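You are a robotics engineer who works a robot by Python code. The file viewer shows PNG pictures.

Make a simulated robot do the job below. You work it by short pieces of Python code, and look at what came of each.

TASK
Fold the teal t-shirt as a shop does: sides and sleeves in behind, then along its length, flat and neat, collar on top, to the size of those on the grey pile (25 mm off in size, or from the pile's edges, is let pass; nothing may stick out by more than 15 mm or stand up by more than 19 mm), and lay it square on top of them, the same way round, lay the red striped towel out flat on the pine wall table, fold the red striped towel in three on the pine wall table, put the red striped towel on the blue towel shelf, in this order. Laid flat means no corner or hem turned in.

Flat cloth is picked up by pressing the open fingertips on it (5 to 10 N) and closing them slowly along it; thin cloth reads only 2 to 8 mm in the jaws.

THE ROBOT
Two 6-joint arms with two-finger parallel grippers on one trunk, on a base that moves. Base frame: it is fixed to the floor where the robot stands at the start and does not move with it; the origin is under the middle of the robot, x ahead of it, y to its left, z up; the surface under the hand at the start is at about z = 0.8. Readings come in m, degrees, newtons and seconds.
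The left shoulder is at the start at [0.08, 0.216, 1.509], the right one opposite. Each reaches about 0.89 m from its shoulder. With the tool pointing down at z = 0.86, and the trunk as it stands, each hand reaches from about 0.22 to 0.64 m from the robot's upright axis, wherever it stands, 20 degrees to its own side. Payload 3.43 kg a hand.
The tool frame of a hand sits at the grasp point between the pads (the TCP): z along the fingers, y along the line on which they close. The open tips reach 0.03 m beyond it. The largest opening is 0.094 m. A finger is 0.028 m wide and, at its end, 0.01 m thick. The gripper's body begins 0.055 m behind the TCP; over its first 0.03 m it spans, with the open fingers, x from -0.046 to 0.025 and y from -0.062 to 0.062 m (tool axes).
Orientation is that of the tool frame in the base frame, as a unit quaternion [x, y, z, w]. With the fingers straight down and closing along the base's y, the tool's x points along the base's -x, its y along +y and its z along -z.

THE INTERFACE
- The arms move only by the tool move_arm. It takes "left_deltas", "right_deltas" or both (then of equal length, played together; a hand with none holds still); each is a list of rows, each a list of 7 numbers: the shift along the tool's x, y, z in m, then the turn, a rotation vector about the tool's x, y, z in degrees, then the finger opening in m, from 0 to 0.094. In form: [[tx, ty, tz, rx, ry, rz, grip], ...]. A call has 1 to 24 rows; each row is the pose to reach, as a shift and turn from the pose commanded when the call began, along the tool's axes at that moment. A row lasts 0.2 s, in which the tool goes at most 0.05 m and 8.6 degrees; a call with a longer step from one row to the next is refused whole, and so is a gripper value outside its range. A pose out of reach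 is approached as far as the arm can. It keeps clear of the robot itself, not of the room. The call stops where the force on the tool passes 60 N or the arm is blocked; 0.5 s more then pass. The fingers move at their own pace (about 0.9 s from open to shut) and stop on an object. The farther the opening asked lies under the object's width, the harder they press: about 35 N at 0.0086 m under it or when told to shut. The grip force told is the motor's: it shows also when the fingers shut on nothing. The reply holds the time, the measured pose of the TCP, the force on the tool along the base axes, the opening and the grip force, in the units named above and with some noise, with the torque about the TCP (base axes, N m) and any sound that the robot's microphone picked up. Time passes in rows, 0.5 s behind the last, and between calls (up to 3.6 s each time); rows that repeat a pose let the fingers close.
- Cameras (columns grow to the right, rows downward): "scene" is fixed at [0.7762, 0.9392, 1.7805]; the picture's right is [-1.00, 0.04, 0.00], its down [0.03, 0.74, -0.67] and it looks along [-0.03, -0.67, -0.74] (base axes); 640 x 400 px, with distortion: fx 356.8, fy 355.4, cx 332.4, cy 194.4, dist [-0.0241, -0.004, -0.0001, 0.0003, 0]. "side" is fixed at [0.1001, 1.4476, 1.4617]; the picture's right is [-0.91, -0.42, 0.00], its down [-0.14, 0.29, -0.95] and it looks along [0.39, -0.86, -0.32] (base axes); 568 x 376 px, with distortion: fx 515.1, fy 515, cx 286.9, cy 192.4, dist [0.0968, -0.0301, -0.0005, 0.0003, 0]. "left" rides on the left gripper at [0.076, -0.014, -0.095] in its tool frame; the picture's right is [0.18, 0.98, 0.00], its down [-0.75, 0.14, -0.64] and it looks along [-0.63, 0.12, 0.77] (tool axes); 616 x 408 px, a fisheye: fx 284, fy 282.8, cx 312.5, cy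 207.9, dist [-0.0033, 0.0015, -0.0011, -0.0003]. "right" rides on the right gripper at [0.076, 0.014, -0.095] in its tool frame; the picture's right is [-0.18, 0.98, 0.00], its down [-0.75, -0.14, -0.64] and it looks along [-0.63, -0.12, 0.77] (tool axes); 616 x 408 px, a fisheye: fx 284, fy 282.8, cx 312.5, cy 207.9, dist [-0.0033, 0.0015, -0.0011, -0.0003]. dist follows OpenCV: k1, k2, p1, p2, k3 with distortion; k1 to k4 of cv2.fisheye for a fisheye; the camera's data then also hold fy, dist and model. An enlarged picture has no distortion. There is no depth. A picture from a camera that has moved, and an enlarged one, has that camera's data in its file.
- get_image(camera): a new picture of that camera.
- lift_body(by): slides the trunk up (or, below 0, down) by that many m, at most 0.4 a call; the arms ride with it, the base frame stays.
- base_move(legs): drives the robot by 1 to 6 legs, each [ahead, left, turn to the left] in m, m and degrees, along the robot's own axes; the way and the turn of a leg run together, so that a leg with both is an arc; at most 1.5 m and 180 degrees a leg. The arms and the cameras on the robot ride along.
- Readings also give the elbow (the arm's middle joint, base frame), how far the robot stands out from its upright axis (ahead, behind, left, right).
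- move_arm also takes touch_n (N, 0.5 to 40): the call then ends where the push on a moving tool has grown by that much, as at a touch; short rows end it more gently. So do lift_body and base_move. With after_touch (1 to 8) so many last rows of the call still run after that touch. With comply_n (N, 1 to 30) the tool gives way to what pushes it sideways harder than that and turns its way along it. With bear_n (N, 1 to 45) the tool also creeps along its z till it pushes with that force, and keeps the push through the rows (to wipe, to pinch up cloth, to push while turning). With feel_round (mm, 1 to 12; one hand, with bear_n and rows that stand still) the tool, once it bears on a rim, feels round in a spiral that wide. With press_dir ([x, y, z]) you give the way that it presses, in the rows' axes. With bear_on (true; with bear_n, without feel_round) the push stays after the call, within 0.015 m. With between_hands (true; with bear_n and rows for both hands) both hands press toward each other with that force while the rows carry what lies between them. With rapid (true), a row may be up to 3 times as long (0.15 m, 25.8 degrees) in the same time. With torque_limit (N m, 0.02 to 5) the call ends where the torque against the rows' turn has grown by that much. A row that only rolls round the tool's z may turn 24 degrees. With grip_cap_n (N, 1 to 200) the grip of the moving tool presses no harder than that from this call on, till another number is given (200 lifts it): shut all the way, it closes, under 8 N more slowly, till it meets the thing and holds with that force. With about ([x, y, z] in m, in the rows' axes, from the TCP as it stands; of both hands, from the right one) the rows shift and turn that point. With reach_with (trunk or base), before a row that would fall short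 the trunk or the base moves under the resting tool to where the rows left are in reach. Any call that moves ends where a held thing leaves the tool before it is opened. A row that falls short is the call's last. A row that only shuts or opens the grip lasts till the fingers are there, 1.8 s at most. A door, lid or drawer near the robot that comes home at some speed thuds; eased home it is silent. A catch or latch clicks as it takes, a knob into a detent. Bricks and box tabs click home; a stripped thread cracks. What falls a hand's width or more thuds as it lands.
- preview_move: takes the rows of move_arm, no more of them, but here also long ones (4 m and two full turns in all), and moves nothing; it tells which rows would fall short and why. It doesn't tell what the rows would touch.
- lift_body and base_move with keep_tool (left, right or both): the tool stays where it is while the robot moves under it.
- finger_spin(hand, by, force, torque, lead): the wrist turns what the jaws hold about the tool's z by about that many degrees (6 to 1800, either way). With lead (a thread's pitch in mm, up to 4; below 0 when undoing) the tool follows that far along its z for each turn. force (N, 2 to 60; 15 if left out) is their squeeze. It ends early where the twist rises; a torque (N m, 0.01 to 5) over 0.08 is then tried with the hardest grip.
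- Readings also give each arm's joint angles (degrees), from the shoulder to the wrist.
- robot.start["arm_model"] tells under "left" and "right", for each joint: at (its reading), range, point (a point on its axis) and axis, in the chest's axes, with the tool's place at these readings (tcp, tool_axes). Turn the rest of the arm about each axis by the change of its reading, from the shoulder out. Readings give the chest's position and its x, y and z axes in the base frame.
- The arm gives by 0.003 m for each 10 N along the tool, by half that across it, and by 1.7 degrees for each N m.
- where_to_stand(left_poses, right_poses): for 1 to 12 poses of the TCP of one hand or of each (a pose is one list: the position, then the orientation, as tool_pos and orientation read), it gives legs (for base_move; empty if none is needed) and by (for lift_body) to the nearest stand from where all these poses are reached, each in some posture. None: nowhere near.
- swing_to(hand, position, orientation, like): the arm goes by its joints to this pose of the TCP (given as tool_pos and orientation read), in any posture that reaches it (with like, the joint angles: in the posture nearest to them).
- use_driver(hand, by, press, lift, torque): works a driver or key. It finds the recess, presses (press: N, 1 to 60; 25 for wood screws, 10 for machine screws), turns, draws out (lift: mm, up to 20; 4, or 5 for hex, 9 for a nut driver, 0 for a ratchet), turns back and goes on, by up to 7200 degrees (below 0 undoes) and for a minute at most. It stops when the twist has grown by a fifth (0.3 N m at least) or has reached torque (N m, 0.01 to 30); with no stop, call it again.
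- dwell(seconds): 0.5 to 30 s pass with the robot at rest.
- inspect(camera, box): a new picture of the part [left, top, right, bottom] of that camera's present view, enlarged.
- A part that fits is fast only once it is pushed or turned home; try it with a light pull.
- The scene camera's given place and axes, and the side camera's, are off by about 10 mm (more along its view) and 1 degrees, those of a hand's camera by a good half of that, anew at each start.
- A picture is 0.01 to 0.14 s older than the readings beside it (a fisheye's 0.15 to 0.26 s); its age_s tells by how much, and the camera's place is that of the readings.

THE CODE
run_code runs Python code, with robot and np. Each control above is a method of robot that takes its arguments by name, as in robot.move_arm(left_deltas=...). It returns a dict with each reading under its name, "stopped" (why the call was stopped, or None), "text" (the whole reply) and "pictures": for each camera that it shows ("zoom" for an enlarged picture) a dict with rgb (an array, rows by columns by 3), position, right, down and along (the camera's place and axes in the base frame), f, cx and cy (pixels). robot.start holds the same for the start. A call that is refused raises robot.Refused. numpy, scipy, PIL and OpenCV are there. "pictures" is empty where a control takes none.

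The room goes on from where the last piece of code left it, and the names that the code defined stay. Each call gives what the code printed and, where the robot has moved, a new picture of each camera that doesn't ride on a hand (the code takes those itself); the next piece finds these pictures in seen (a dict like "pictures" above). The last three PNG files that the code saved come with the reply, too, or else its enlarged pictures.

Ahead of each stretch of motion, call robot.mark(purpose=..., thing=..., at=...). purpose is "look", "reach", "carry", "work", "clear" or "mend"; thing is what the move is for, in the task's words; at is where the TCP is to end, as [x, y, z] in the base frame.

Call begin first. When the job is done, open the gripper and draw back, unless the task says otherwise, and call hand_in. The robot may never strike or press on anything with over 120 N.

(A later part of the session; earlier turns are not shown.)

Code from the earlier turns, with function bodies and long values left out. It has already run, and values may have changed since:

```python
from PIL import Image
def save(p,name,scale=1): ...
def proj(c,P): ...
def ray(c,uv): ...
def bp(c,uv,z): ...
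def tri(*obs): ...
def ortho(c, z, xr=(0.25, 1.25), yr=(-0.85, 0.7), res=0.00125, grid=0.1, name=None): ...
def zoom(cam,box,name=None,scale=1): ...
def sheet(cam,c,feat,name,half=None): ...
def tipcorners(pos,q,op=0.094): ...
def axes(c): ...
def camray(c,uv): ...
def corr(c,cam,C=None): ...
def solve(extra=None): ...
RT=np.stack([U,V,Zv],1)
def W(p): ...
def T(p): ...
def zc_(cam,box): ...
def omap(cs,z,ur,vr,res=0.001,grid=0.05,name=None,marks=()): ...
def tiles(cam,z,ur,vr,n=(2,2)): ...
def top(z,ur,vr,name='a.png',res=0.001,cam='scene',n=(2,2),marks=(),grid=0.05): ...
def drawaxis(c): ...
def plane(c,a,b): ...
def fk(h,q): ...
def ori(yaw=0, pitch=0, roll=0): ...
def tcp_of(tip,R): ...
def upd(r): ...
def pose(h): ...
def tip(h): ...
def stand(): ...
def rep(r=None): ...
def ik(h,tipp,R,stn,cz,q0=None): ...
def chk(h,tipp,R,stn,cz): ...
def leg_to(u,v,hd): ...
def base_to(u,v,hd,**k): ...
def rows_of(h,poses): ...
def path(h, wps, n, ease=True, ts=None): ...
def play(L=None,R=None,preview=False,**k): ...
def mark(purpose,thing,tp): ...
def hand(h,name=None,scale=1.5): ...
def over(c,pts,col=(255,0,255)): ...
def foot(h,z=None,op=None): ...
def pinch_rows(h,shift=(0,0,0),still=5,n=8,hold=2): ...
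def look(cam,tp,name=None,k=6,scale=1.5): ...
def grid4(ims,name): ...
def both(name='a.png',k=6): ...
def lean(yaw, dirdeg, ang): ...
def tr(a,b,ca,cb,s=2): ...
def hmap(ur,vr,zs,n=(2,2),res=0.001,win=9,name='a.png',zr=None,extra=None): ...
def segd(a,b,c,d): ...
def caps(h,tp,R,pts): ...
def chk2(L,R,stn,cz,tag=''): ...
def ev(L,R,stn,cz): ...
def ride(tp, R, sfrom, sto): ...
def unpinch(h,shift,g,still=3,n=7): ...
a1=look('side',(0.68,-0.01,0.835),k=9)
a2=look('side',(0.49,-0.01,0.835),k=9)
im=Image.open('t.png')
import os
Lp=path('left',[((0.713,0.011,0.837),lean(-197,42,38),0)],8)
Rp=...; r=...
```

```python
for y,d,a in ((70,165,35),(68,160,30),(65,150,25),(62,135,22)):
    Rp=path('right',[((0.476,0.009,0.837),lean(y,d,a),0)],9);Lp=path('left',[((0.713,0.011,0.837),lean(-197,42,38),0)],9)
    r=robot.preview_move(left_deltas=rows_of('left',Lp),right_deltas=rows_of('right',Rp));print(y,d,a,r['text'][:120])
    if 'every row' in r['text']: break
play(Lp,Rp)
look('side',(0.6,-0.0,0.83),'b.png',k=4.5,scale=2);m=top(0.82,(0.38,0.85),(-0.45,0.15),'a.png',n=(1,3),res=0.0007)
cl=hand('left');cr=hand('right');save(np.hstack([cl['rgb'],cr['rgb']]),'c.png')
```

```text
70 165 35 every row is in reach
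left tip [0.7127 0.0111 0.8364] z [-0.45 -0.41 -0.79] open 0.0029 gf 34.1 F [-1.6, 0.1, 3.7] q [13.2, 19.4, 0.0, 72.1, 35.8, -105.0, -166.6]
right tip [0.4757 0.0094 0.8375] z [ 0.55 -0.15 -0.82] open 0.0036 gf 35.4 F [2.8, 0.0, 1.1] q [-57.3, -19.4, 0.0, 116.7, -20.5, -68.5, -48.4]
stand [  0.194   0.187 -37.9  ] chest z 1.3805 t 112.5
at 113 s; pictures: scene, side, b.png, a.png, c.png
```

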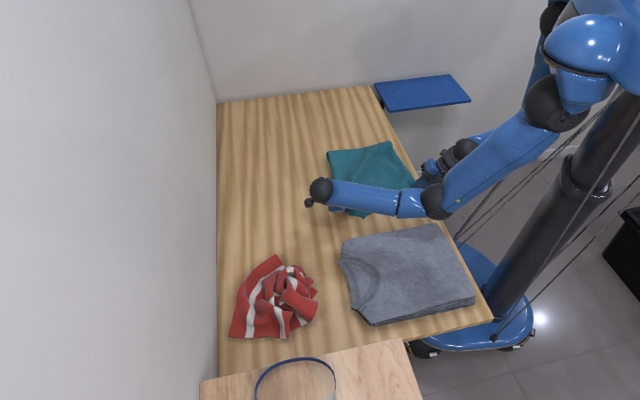

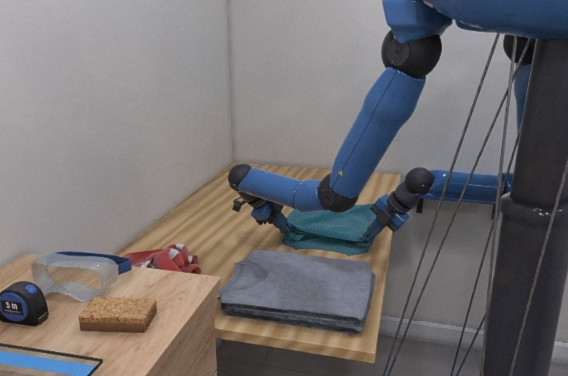

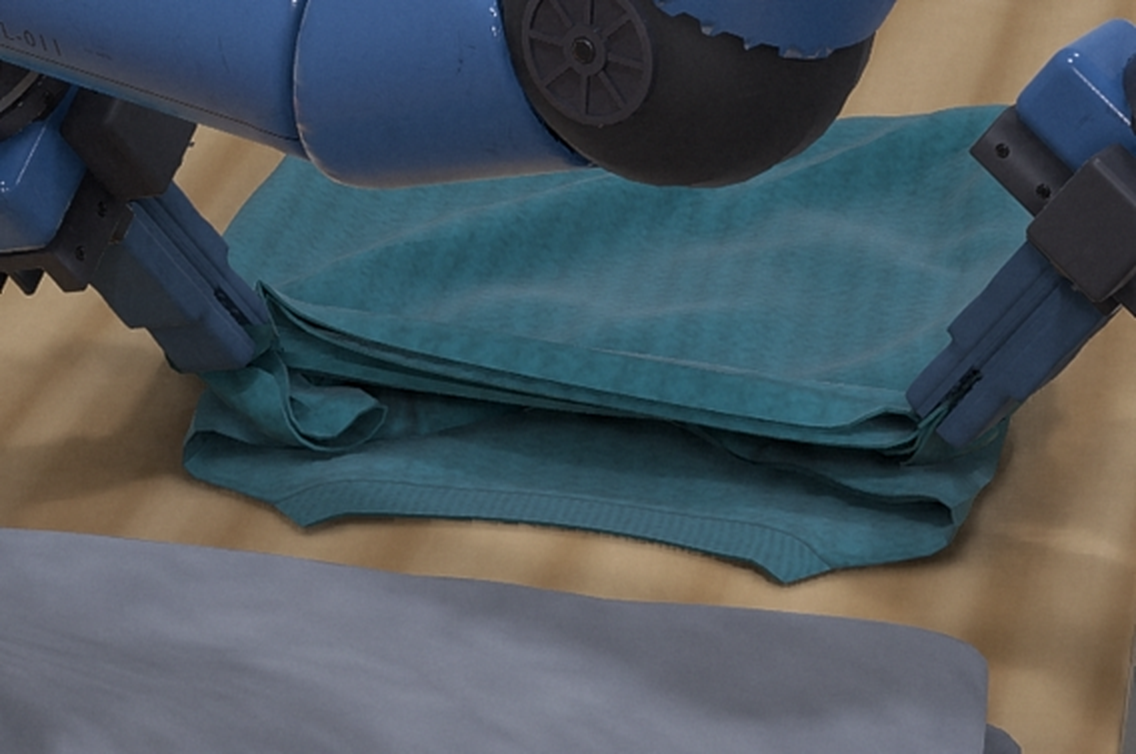

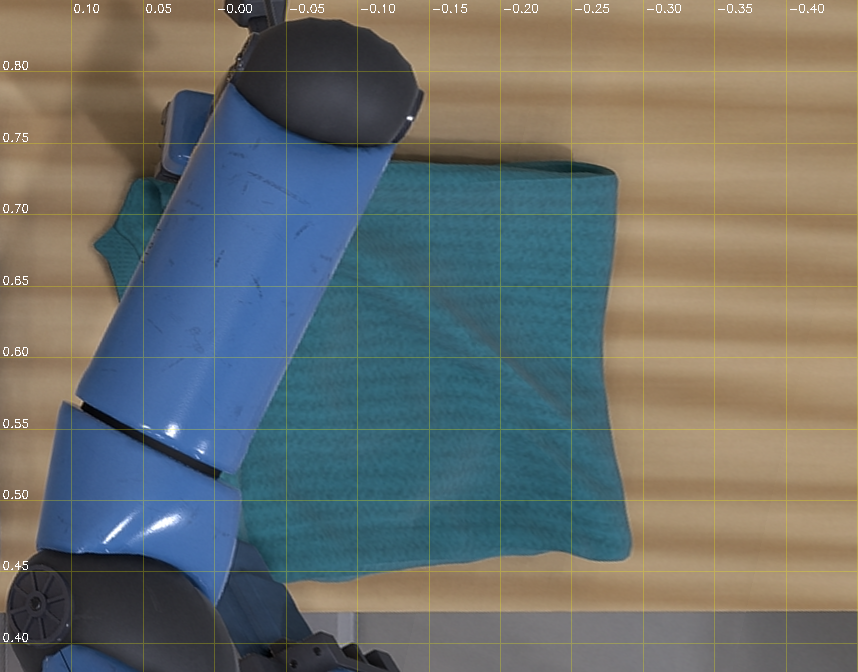

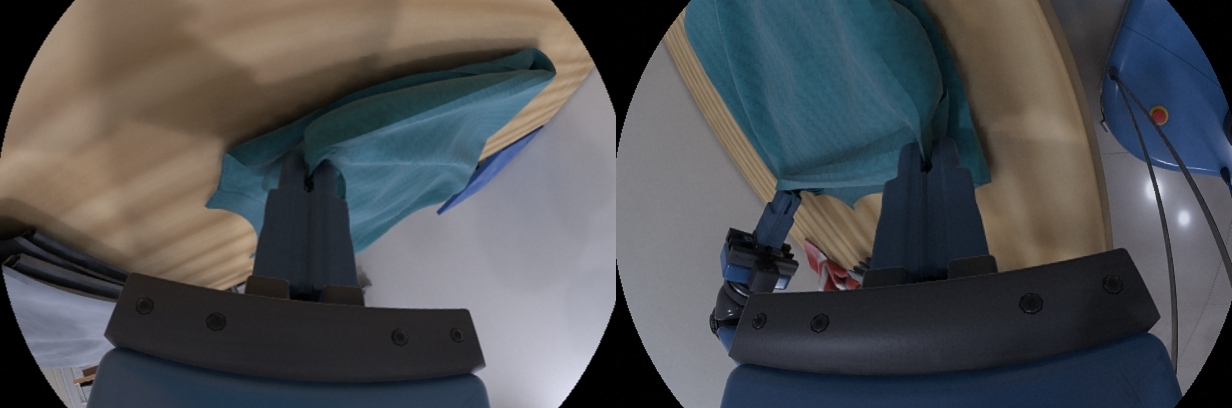

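```python
mark('clear','teal t-shirt',(0.76,0.03,0.88))
pl=tip('left');pr=tip('right');RL0=pose('left')[1];RR0=pose('right')[1]
ts=[0.25,0.4,0.7,1]
Lp=path('left',[(pl,RL0,0.022),(pl+[0.002,0.002,0],RL0,0.024),(pl+[0.022,0.018,0.012],RL0,0.024),((0.765,0.035,0.885),lean(-180,40,25),0.02)],12,ts=ts,ease=False)
Rp=path('right',[(pr,RR0,0.022),(pr+[-0.002,0,0],RR0,0.024),(pr+[-0.025,0.003,0.012],lean(68,168,30),0.024),((0.44,0.0,0.885),lean(55,175,18),0.02)],12,ts=ts,ease=False)
r=play(Lp,Rp,preview=True)
if 'every row' in r['text']:
    play(Lp,Rp)
    look('side',(0.6,-0.0,0.83),'b.png',k=4.5,scale=2);m=top(0.82,(0.38,0.85),(-0.45,0.15),'a.png',n=(1,3),res=0.0007)
    cl=hand('left');cr=hand('right');save(np.hstack([cl['rgb'],cr['rgb']]),'c.png')
```

```text
every row is in reach
left tip [0.766  0.0354 0.886 ] z [-0.33 -0.27 -0.91] open 0.0193 gf 0.0 F [0.4, 2.4, 1.7] q [13.3, 24.0, 0.0, 78.8, 24.3, -112.4, -148.2]
right tip [ 0.4399 -0.0009  0.8847] z [ 0.3  -0.02 -0.95] open 0.0189 gf 0.1 F [1.7, -0.1, -0.1] q [-46.6, -15.3, 0.0, 127.8, -3.9, -95.2, -47.4]
stand [  0.194   0.187 -37.9  ] chest z 1.3805 t 117.5
at 117 s; pictures: scene, side, b.png, a.png, c.png
```

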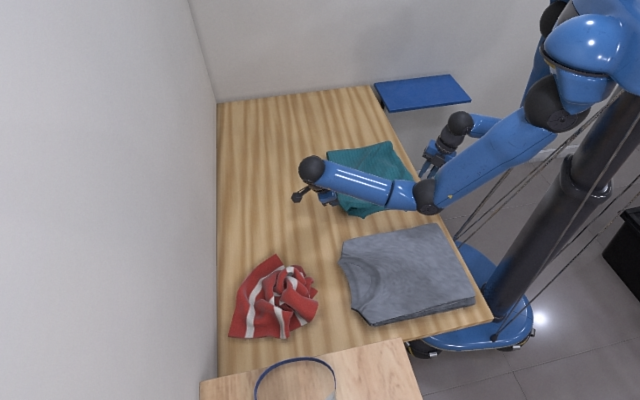

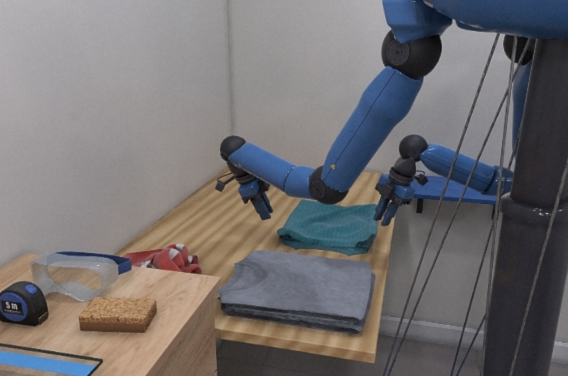

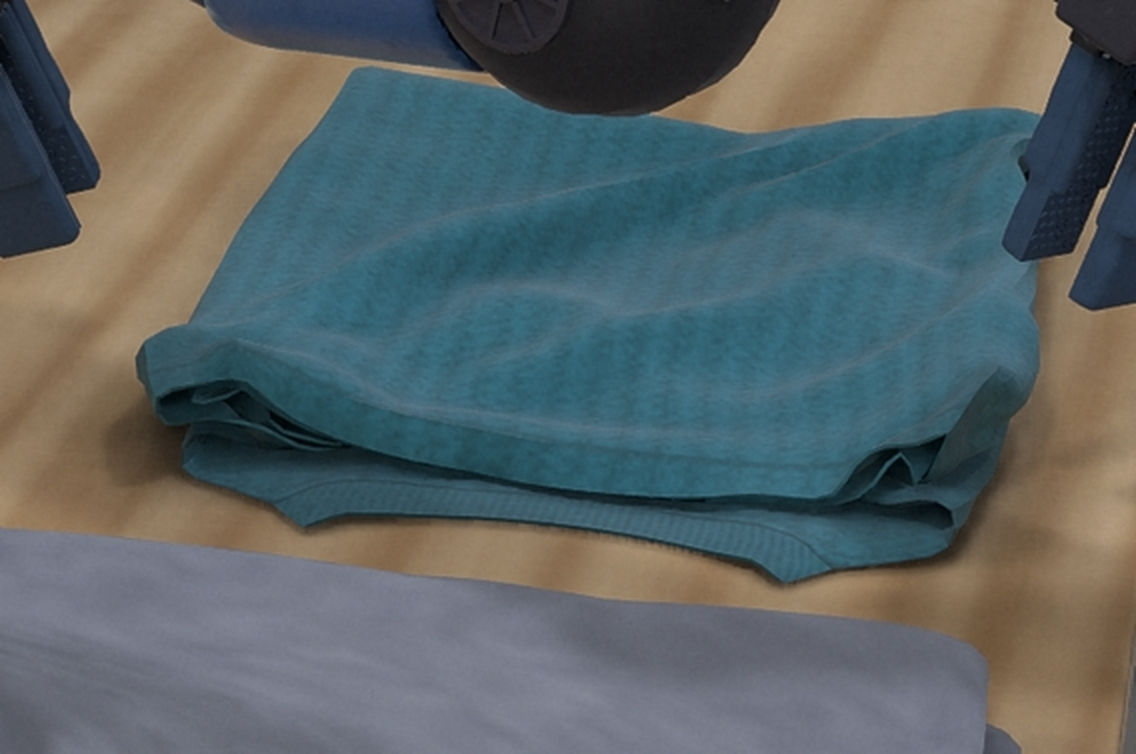

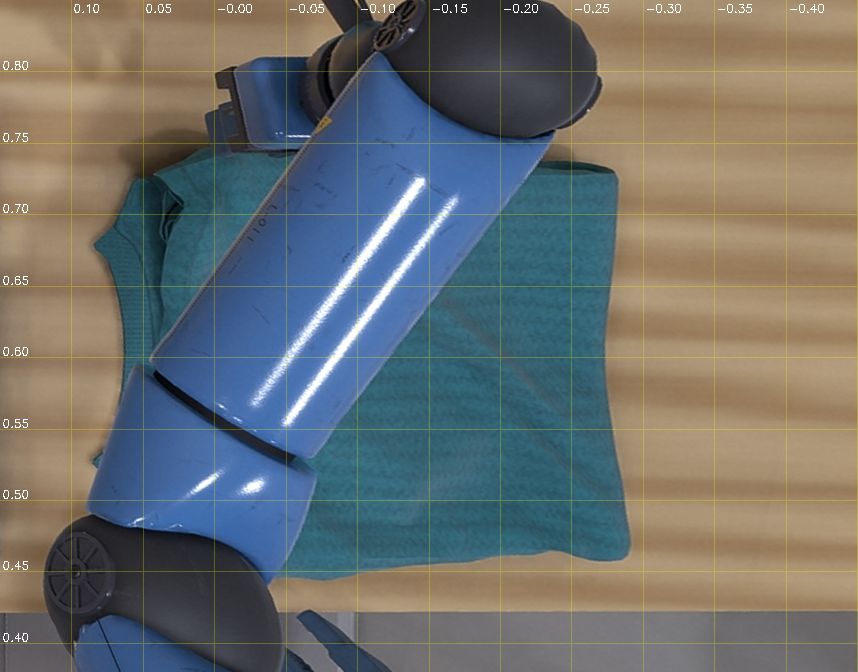

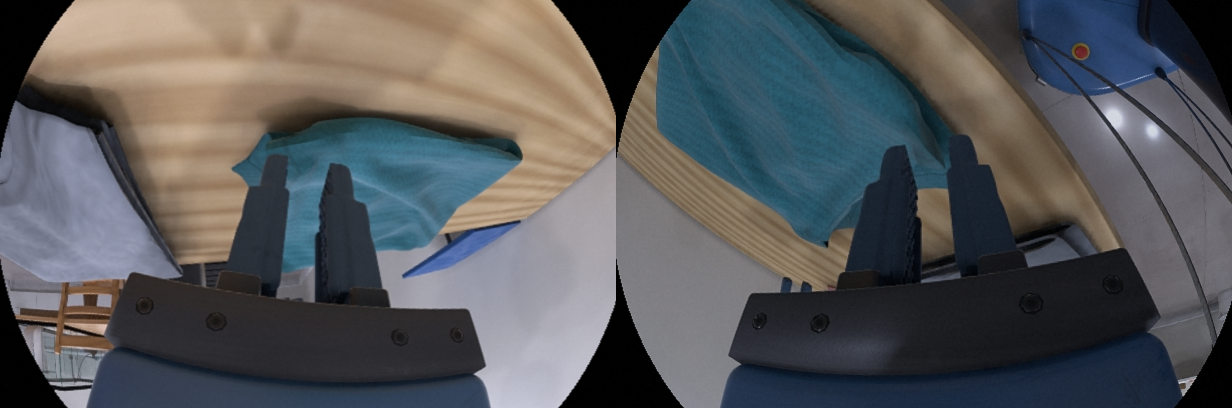

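```python
omap(cl,0.825,(0.6,0.82),(-0.32,0.12),0.0005,0.02,'a.png');omap(cr,0.825,(0.40,0.62),(-0.32,0.12),0.0005,0.02,'b.png')
s_=look('side',(0.6,-0.0,0.83),k=4.5)
H,Q=hmap((0.42,0.78),(-0.31,0.1),np.arange(0.798,0.856,0.001),win=7,name='c.png')
```

```text
at 117 s; pictures: a.png, b.png, c.png
```

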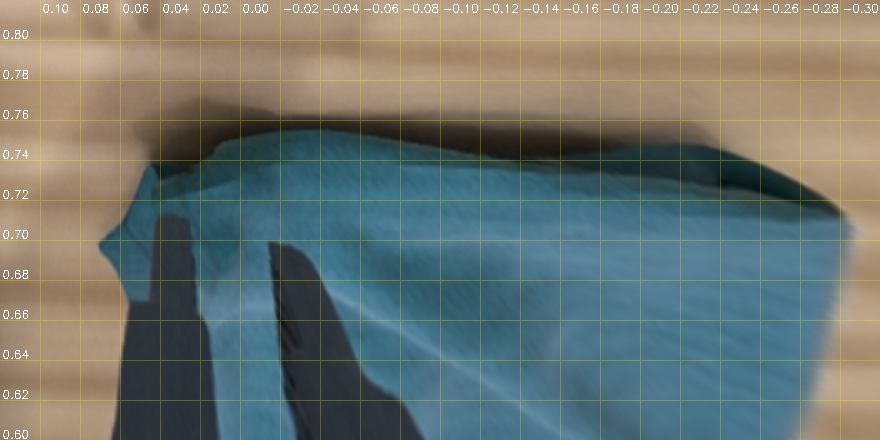

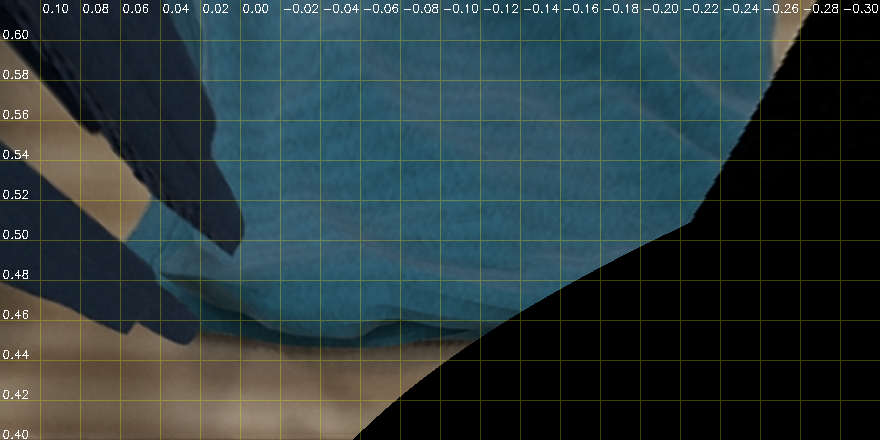

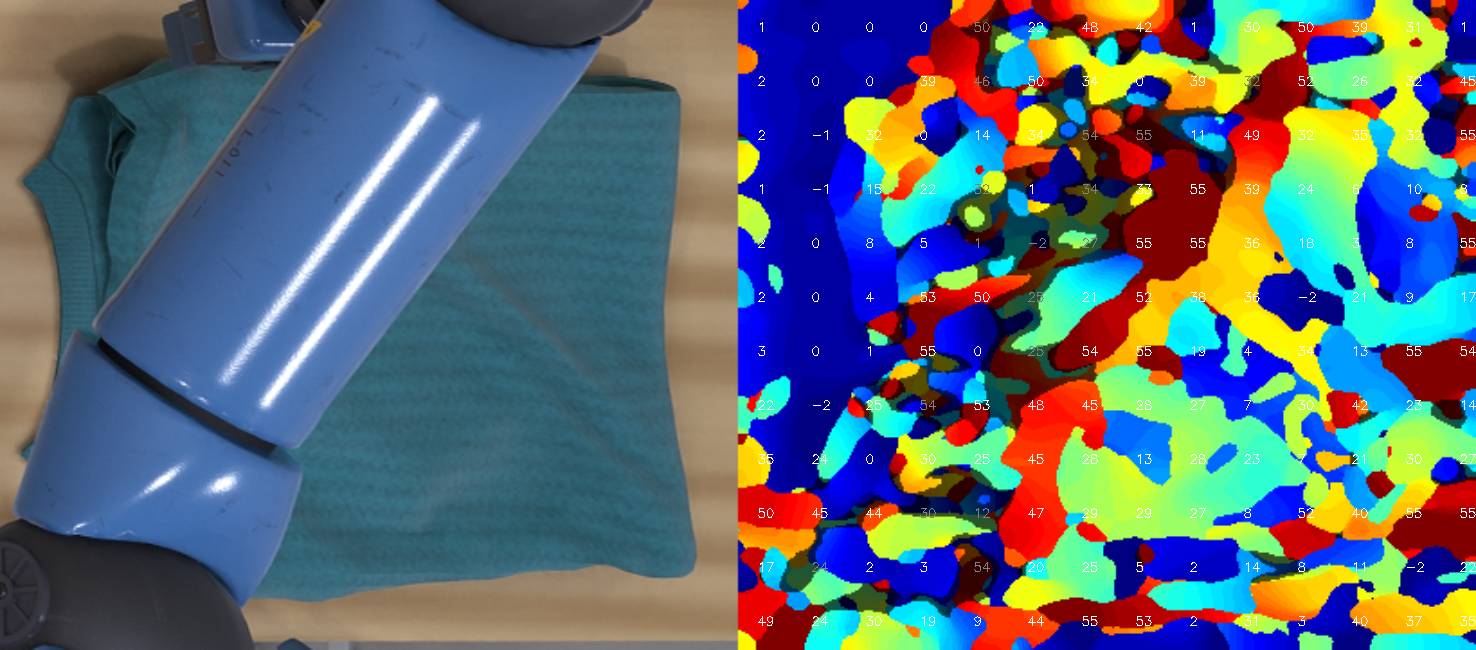

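```python
a1=look('side',(0.71,0.02,0.82),'a.png',k=10,scale=2);a2=look('side',(0.49,0.02,0.82),'b.png',k=10,scale=2)
a3=look('scene',(0.71,0.02,0.82),'c.png',k=10,scale=1.8)
```

```text
at 117 s; pictures: a.png, b.png, c.png
```

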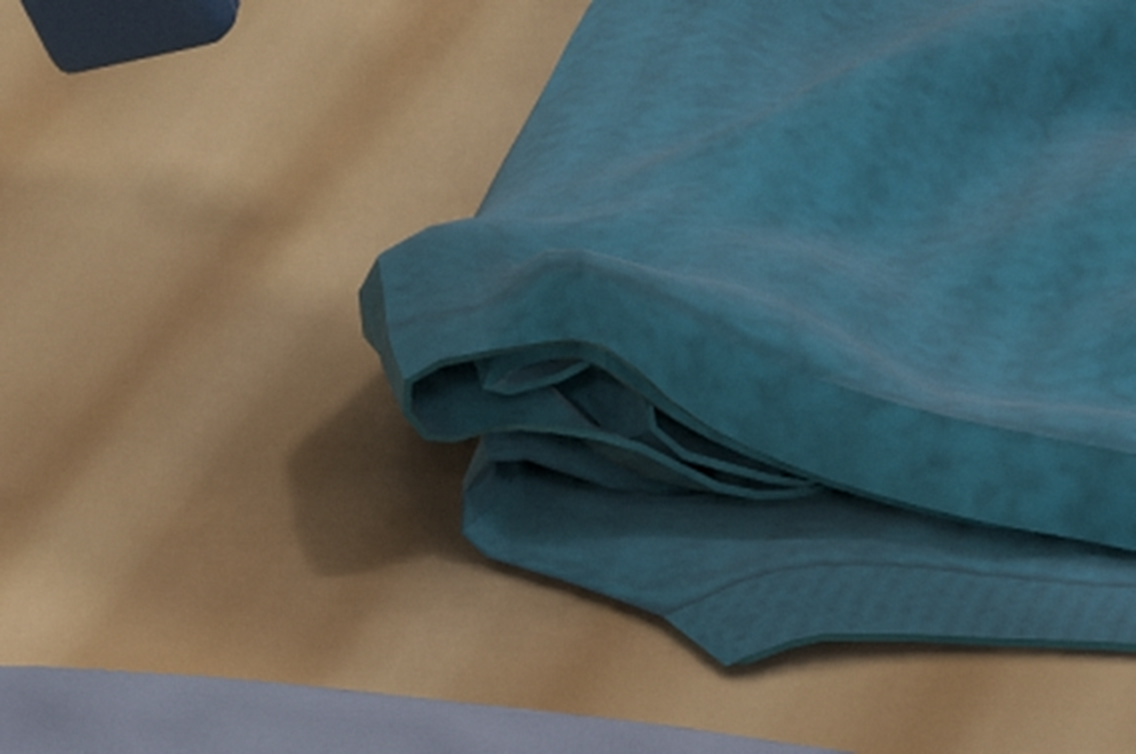

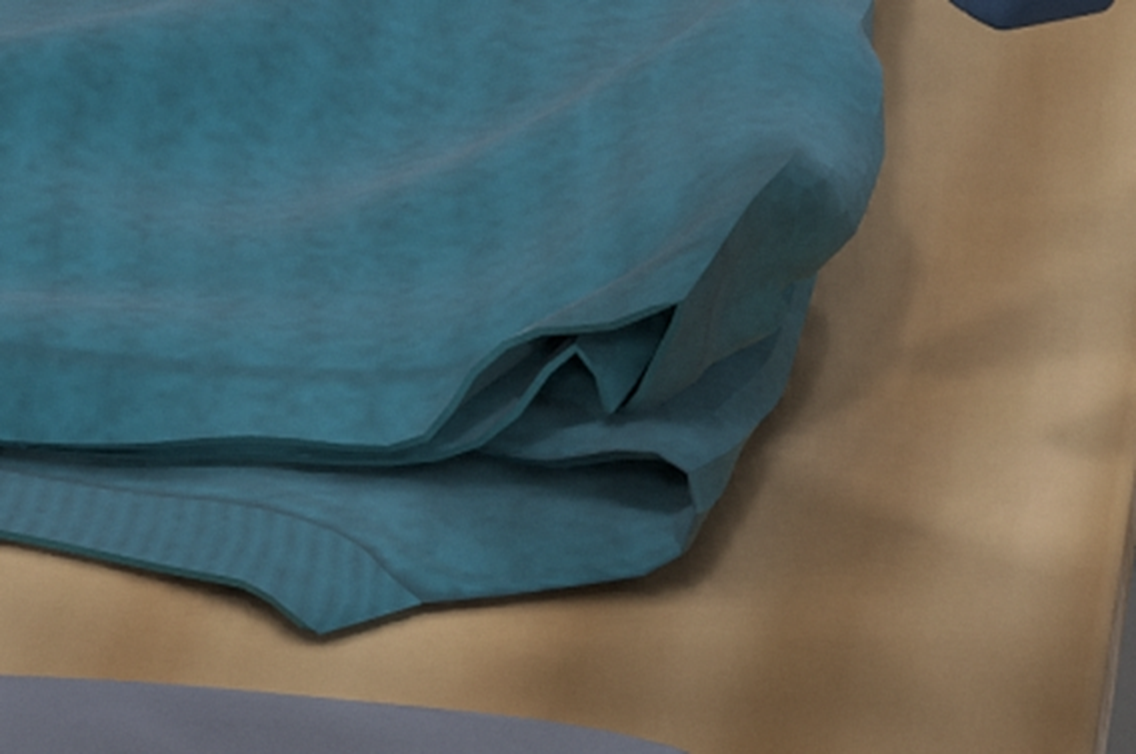

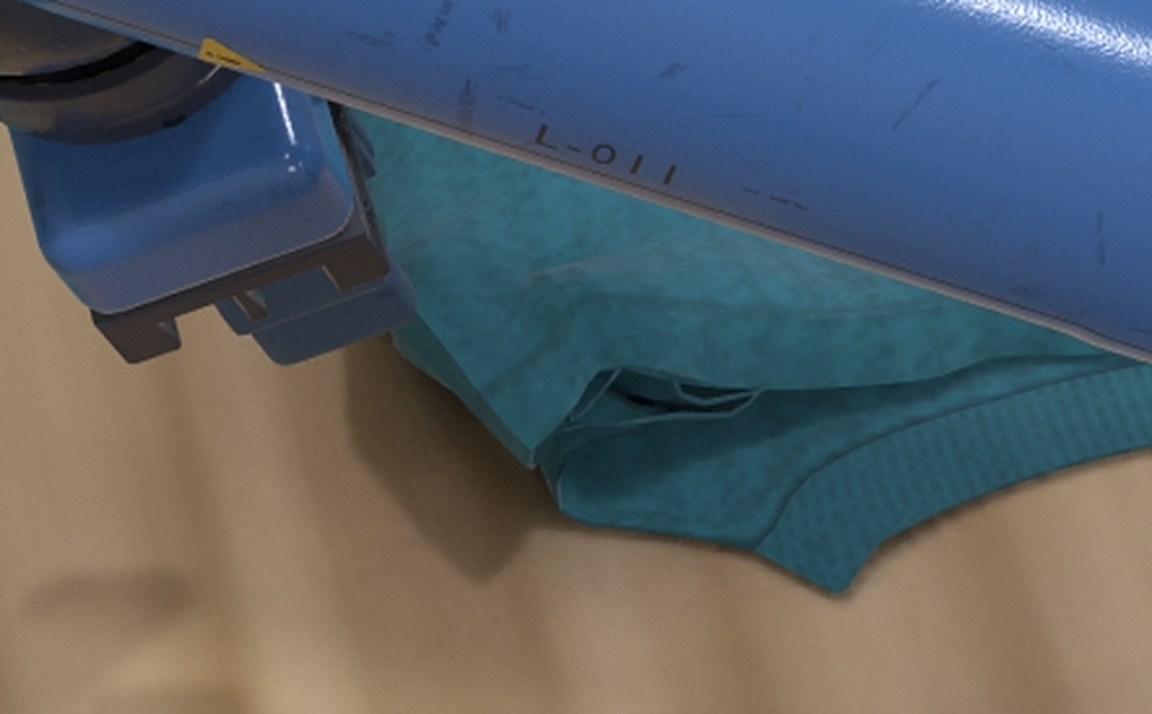

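```python
def along(c,uv,vs):
    w=T(ray(c,uv));p=T(c['position']);return [p+w*(v-p[1])/w[1] for v in vs]
pts=along(a1,(180,147),[0.03,0.01,-0.01,-0.03,-0.05]);print(np.round(pts,3))
print('corner',tr((535,465),(410,385),a3,a1,1.0)[0] if False else tri((a3,np.array((535,465))/1.8),(a1,np.array((410,385))/2))[0]@RT)
print('peak',tri((a3,np.array((612,372))/1.8),(a1,np.array((578,345))/2))[0]@RT)
zl=zc_('left',[200,80,460,220]);Image.fromarray(over(zl,pts)).resize((924,924)).save('a.png')
pts2=along(a2,(442,65),[0.0,-0.02,-0.04,-0.06,-0.08]);print(np.round(pts2,3))
pts3=along(a2,(400,75),[0.03,0.01,-0.01,-0.03]);print(np.round(pts3,3))
zr=zc_('right',[180,0,400,200]);Image.fromarray(over(zr,pts2+pts3)).resize((924,924)).save('b.png')
```

```text
[[ 0.741  0.03   0.836]
 [ 0.747  0.01   0.827]
 [ 0.752 -0.01   0.818]
 [ 0.758 -0.03   0.808]
 [ 0.763 -0.05   0.799]]
corner [0.72891374 0.04990158 0.83049375]
peak [0.70847803 0.03043696 0.83056484]
[[ 0.449  0.     0.856]
 [ 0.45  -0.02   0.847]
 [ 0.451 -0.04   0.839]
 [ 0.453 -0.06   0.83 ]
 [ 0.454 -0.08   0.821]]
[[ 0.459  0.03   0.864]
 [ 0.46   0.01   0.856]
 [ 0.461 -0.01   0.847]
 [ 0.463 -0.03   0.838]]
at 117 s; pictures: a.png, b.png
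```

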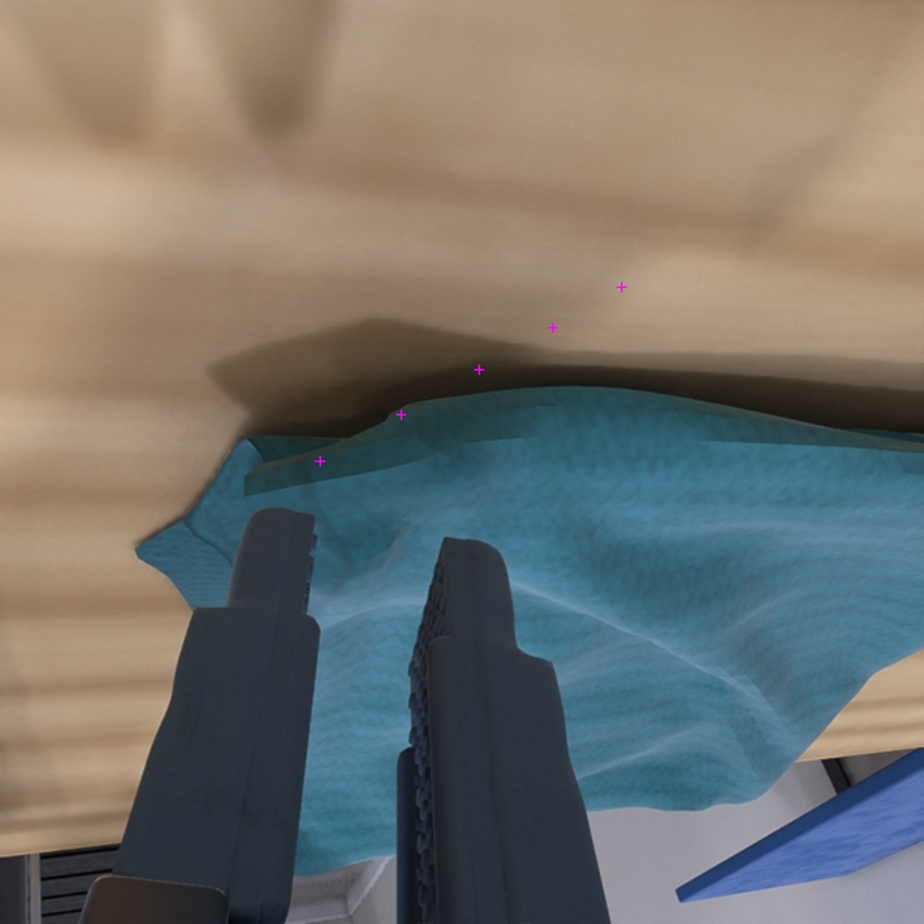

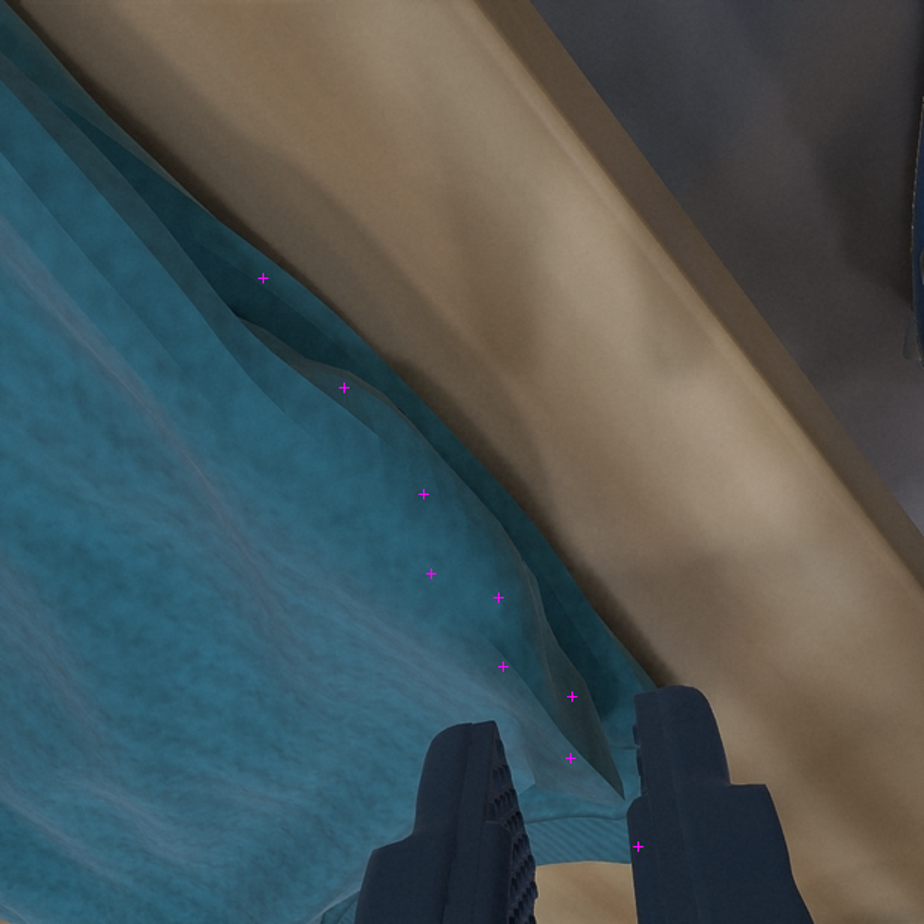

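```python
RL=lean(-160,22,34);RR=lean(0,180,35)
chk2(((0.785,-0.008,0.812),RL),((0.422,-0.015,0.814),RR),stand(),1.32);chk2(((0.728,-0.025,0.812),RL),((0.466,-0.015,0.814),RR),stand(),1.32)
Lp=path('left',[((0.783,-0.008,0.872),RL,0.028)],9);Rp=path('right',[((0.422,-0.015,0.874),RR,0.028)],9)
r=play(Lp,Rp,preview=True)
```

```text
err 0.0 0.0 gap 0.257 (0, 3) [  11   42   42   26 -106 -130] [-44 -31 131  -4 -65   6] elb z 1.08 0.99
 err 0.0 0.0 gap 0.174 (0, 3) [   6   32   61   29 -111 -122] [-43 -24 126  -3 -68   5] elb z 1.03 0.97
every row is in reach
at 117 s; pictures: scene, side
```

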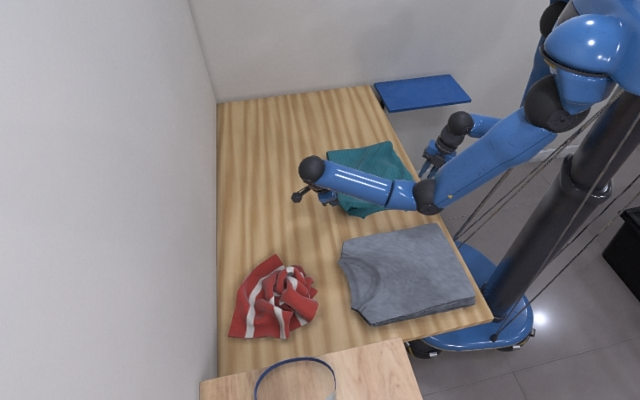

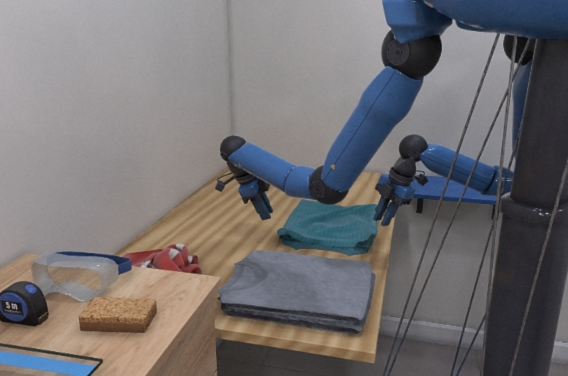

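```python
mark('work','teal t-shirt',(0.733,-0.02,0.813))
play(Lp,Rp);r=upd(robot.lift_body(by=-0.059))
Lp=path('left',[((0.733,-0.018,0.813),RL,0.028)],8);Rp=path('right',[((0.464,-0.015,0.8145),RR,0.028)],8)
play(Lp,Rp)
look('side',(0.6,-0.0,0.83),'b.png',k=4.5,scale=2)
cl=hand('left');cr=hand('right');save(np.hstack([cl['rgb'],cr['rgb']]),'c.png')
```

```text
left tip [ 0.7823 -0.008   0.8717] z [-0.52 -0.21 -0.83] open 0.0265 gf 0.0 F [0.2, 1.6, 3.8] q [10.7, 40.9, 0.0, 44.1, 26.4, -106.8, -130.0]
right tip [ 0.4217 -0.0144  0.874 ] z [ 0.57 -0.   -0.82] open 0.029 gf 0.1 F [2.0, 0.1, 1.1] q [-44.7, -31.0, 0.0, 130.5, -4.5, -65.0, 7.5]
stand [  0.194   0.187 -37.9  ] chest z 1.3805 t 119.8
left tip [ 0.7335 -0.0182  0.8126] z [-0.52 -0.21 -0.83] open 0.0265 gf 0.0 F [0.8, 1.6, 2.4] q [7.4, 31.7, 0.0, 60.5, 28.7, -111.6, -123.3]
right tip [ 0.4645 -0.0146  0.8141] z [ 0.57  0.   -0.82] open 0.0279 gf 0.0 F [0.9, -0.3, 1.7] q [-42.8, -23.6, 0.0, 126.1, -2.8, -67.6, 5.2]
stand [  0.194   0.187 -37.9  ] chest z 1.3213 t 123.7
at 124 s; pictures: scene, side, b.png, c.png
```

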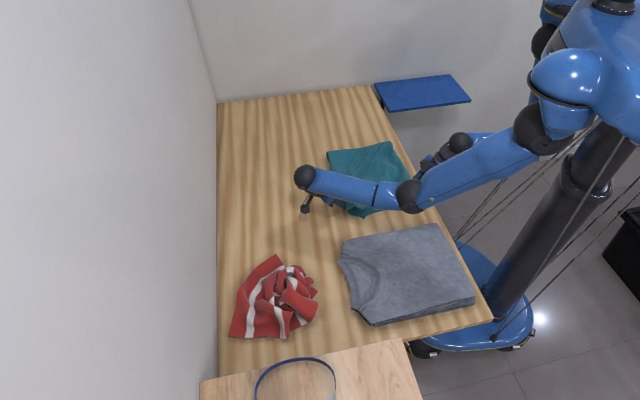

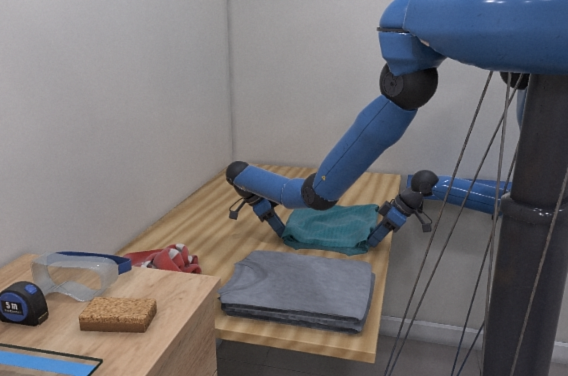

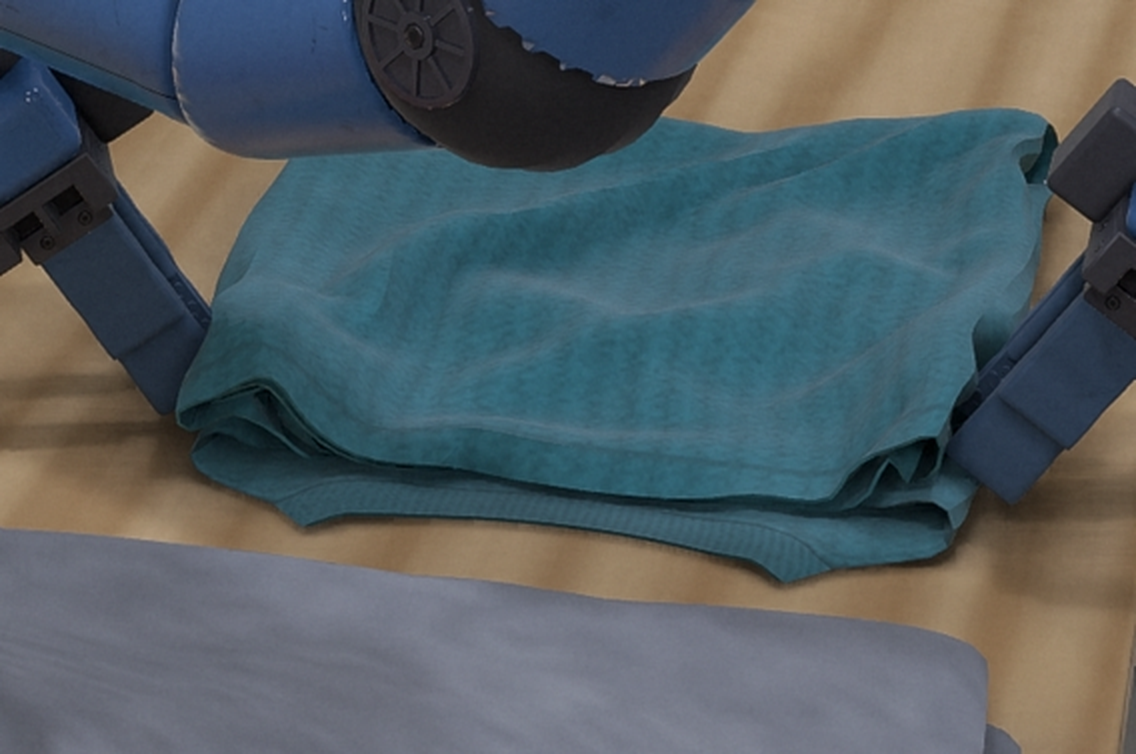

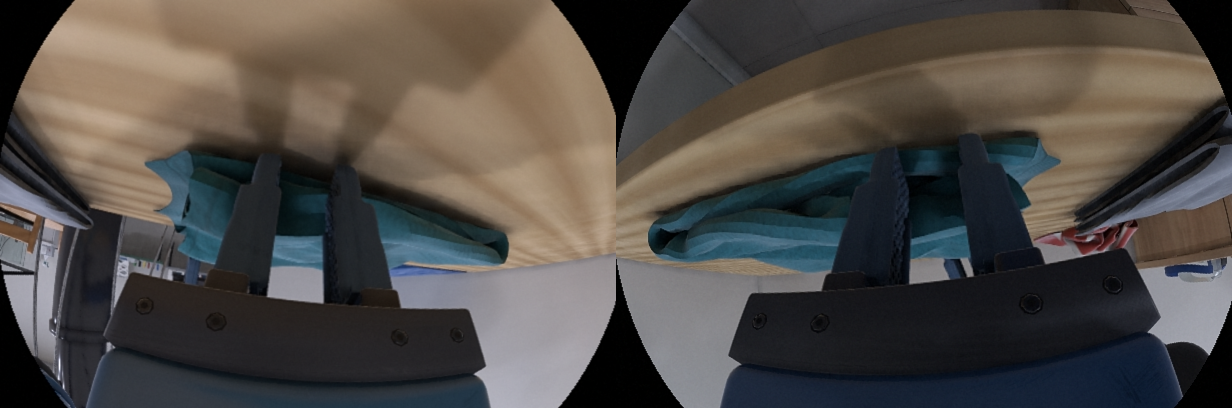

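```python
mark('work','teal t-shirt',(0.705,0.0,0.815))
RL1=lean(-170,22,8);RR1=lean(0,180,10)
Lp=path('left',[((0.76,-0.012,0.822),RL,0.028),((0.755,-0.008,0.86),lean(-165,22,20),0.03),((0.712,-0.005,0.868),RL1,0.03)],12,ts=[0.3,0.65,1])
Rp=path('right',[((0.44,-0.015,0.823),RR,0.028),((0.442,-0.012,0.862),lean(0,180,22),0.03),((0.482,-0.01,0.872),RR1,0.03)],12,ts=[0.3,0.65,1])
r=play(Lp,Rp,preview=True)
if 'every row' in r['text']:
    play(Lp,Rp)
    look('side',(0.6,-0.0,0.83),'b.png',k=4.5,scale=2)
    cl=hand('left');cr=hand('right');omap(cl,0.825,(0.6,0.82),(-0.32,0.12),0.0005,0.02,'a.png');omap(cr,0.825,(0.40,0.62),(-0.32,0.12),0.0005,0.02,'c.png')
```

```text
left hand would fall short: row 7, 8, 9, 10, 11, 12 (row 7: joint 5 at its end (1 is at the shoulder); short by 0.015 m and 4.0 degrees; the last pose is in reach with the trunk moved by 0.05 m; with reach_with the robot looks for a place from which the rows are in reach)
at 124 s; pictures: scene, side
```

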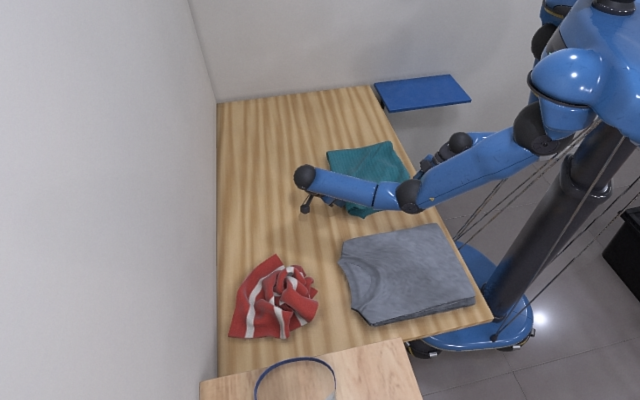

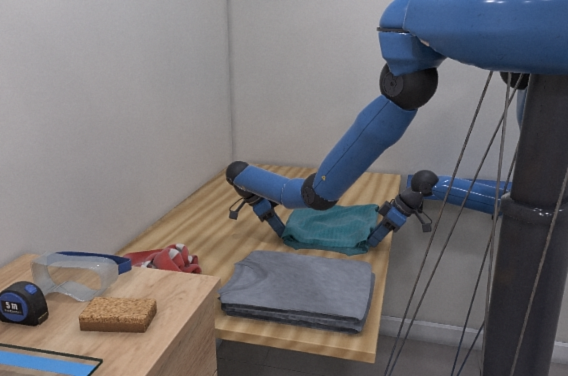

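```python
RL1=lean(-165,90,3);RR1=lean(0,180,8)
Lp=path('left',[((0.762,-0.012,0.818),lean(-160,22,27),0.028),((0.757,-0.008,0.853),lean(-163,30,8),0.03),((0.712,-0.005,0.858),RL1,0.03)],13,ts=[0.3,0.68,1])
Rp=path('right',[((0.44,-0.015,0.823),lean(0,180,30),0.028),((0.442,-0.012,0.862),lean(0,180,18),0.03),((0.482,-0.01,0.868),RR1,0.03)],13,ts=[0.3,0.68,1])
r=play(Lp,Rp,preview=True)
if 'every row' in r['text']:
    play(Lp,Rp)
    look('side',(0.6,-0.0,0.83),'b.png',k=4.5,scale=2)
    cl=hand('left');cr=hand('right');omap(cl,0.825,(0.6,0.82),(-0.32,0.12),0.0005,0.02,'a.png');omap(cr,0.825,(0.40,0.62),(-0.32,0.12),0.0005,0.02,'c.png')
```

```text
every row is in reach
left tip [ 0.7115 -0.0049  0.858 ] z [-0.   -0.05 -1.  ] open 0.0294 gf 0.1 F [2.3, 0.1, 1.7] q [-5.0, 16.8, 0.0, 99.6, 2.4, -114.6, -120.8]
right tip [ 0.481  -0.0105  0.868 ] z [ 0.14  0.   -0.99] open 0.0309 gf 0.1 F [-0.3, -0.2, -0.5] q [-41.8, 0.2, 0.0, 122.8, -0.5, -114.9, 3.5]
stand [  0.194   0.187 -37.9  ] chest z 1.3213 t 126.9
at 127 s; pictures: scene, side, b.png, a.png, c.png
```

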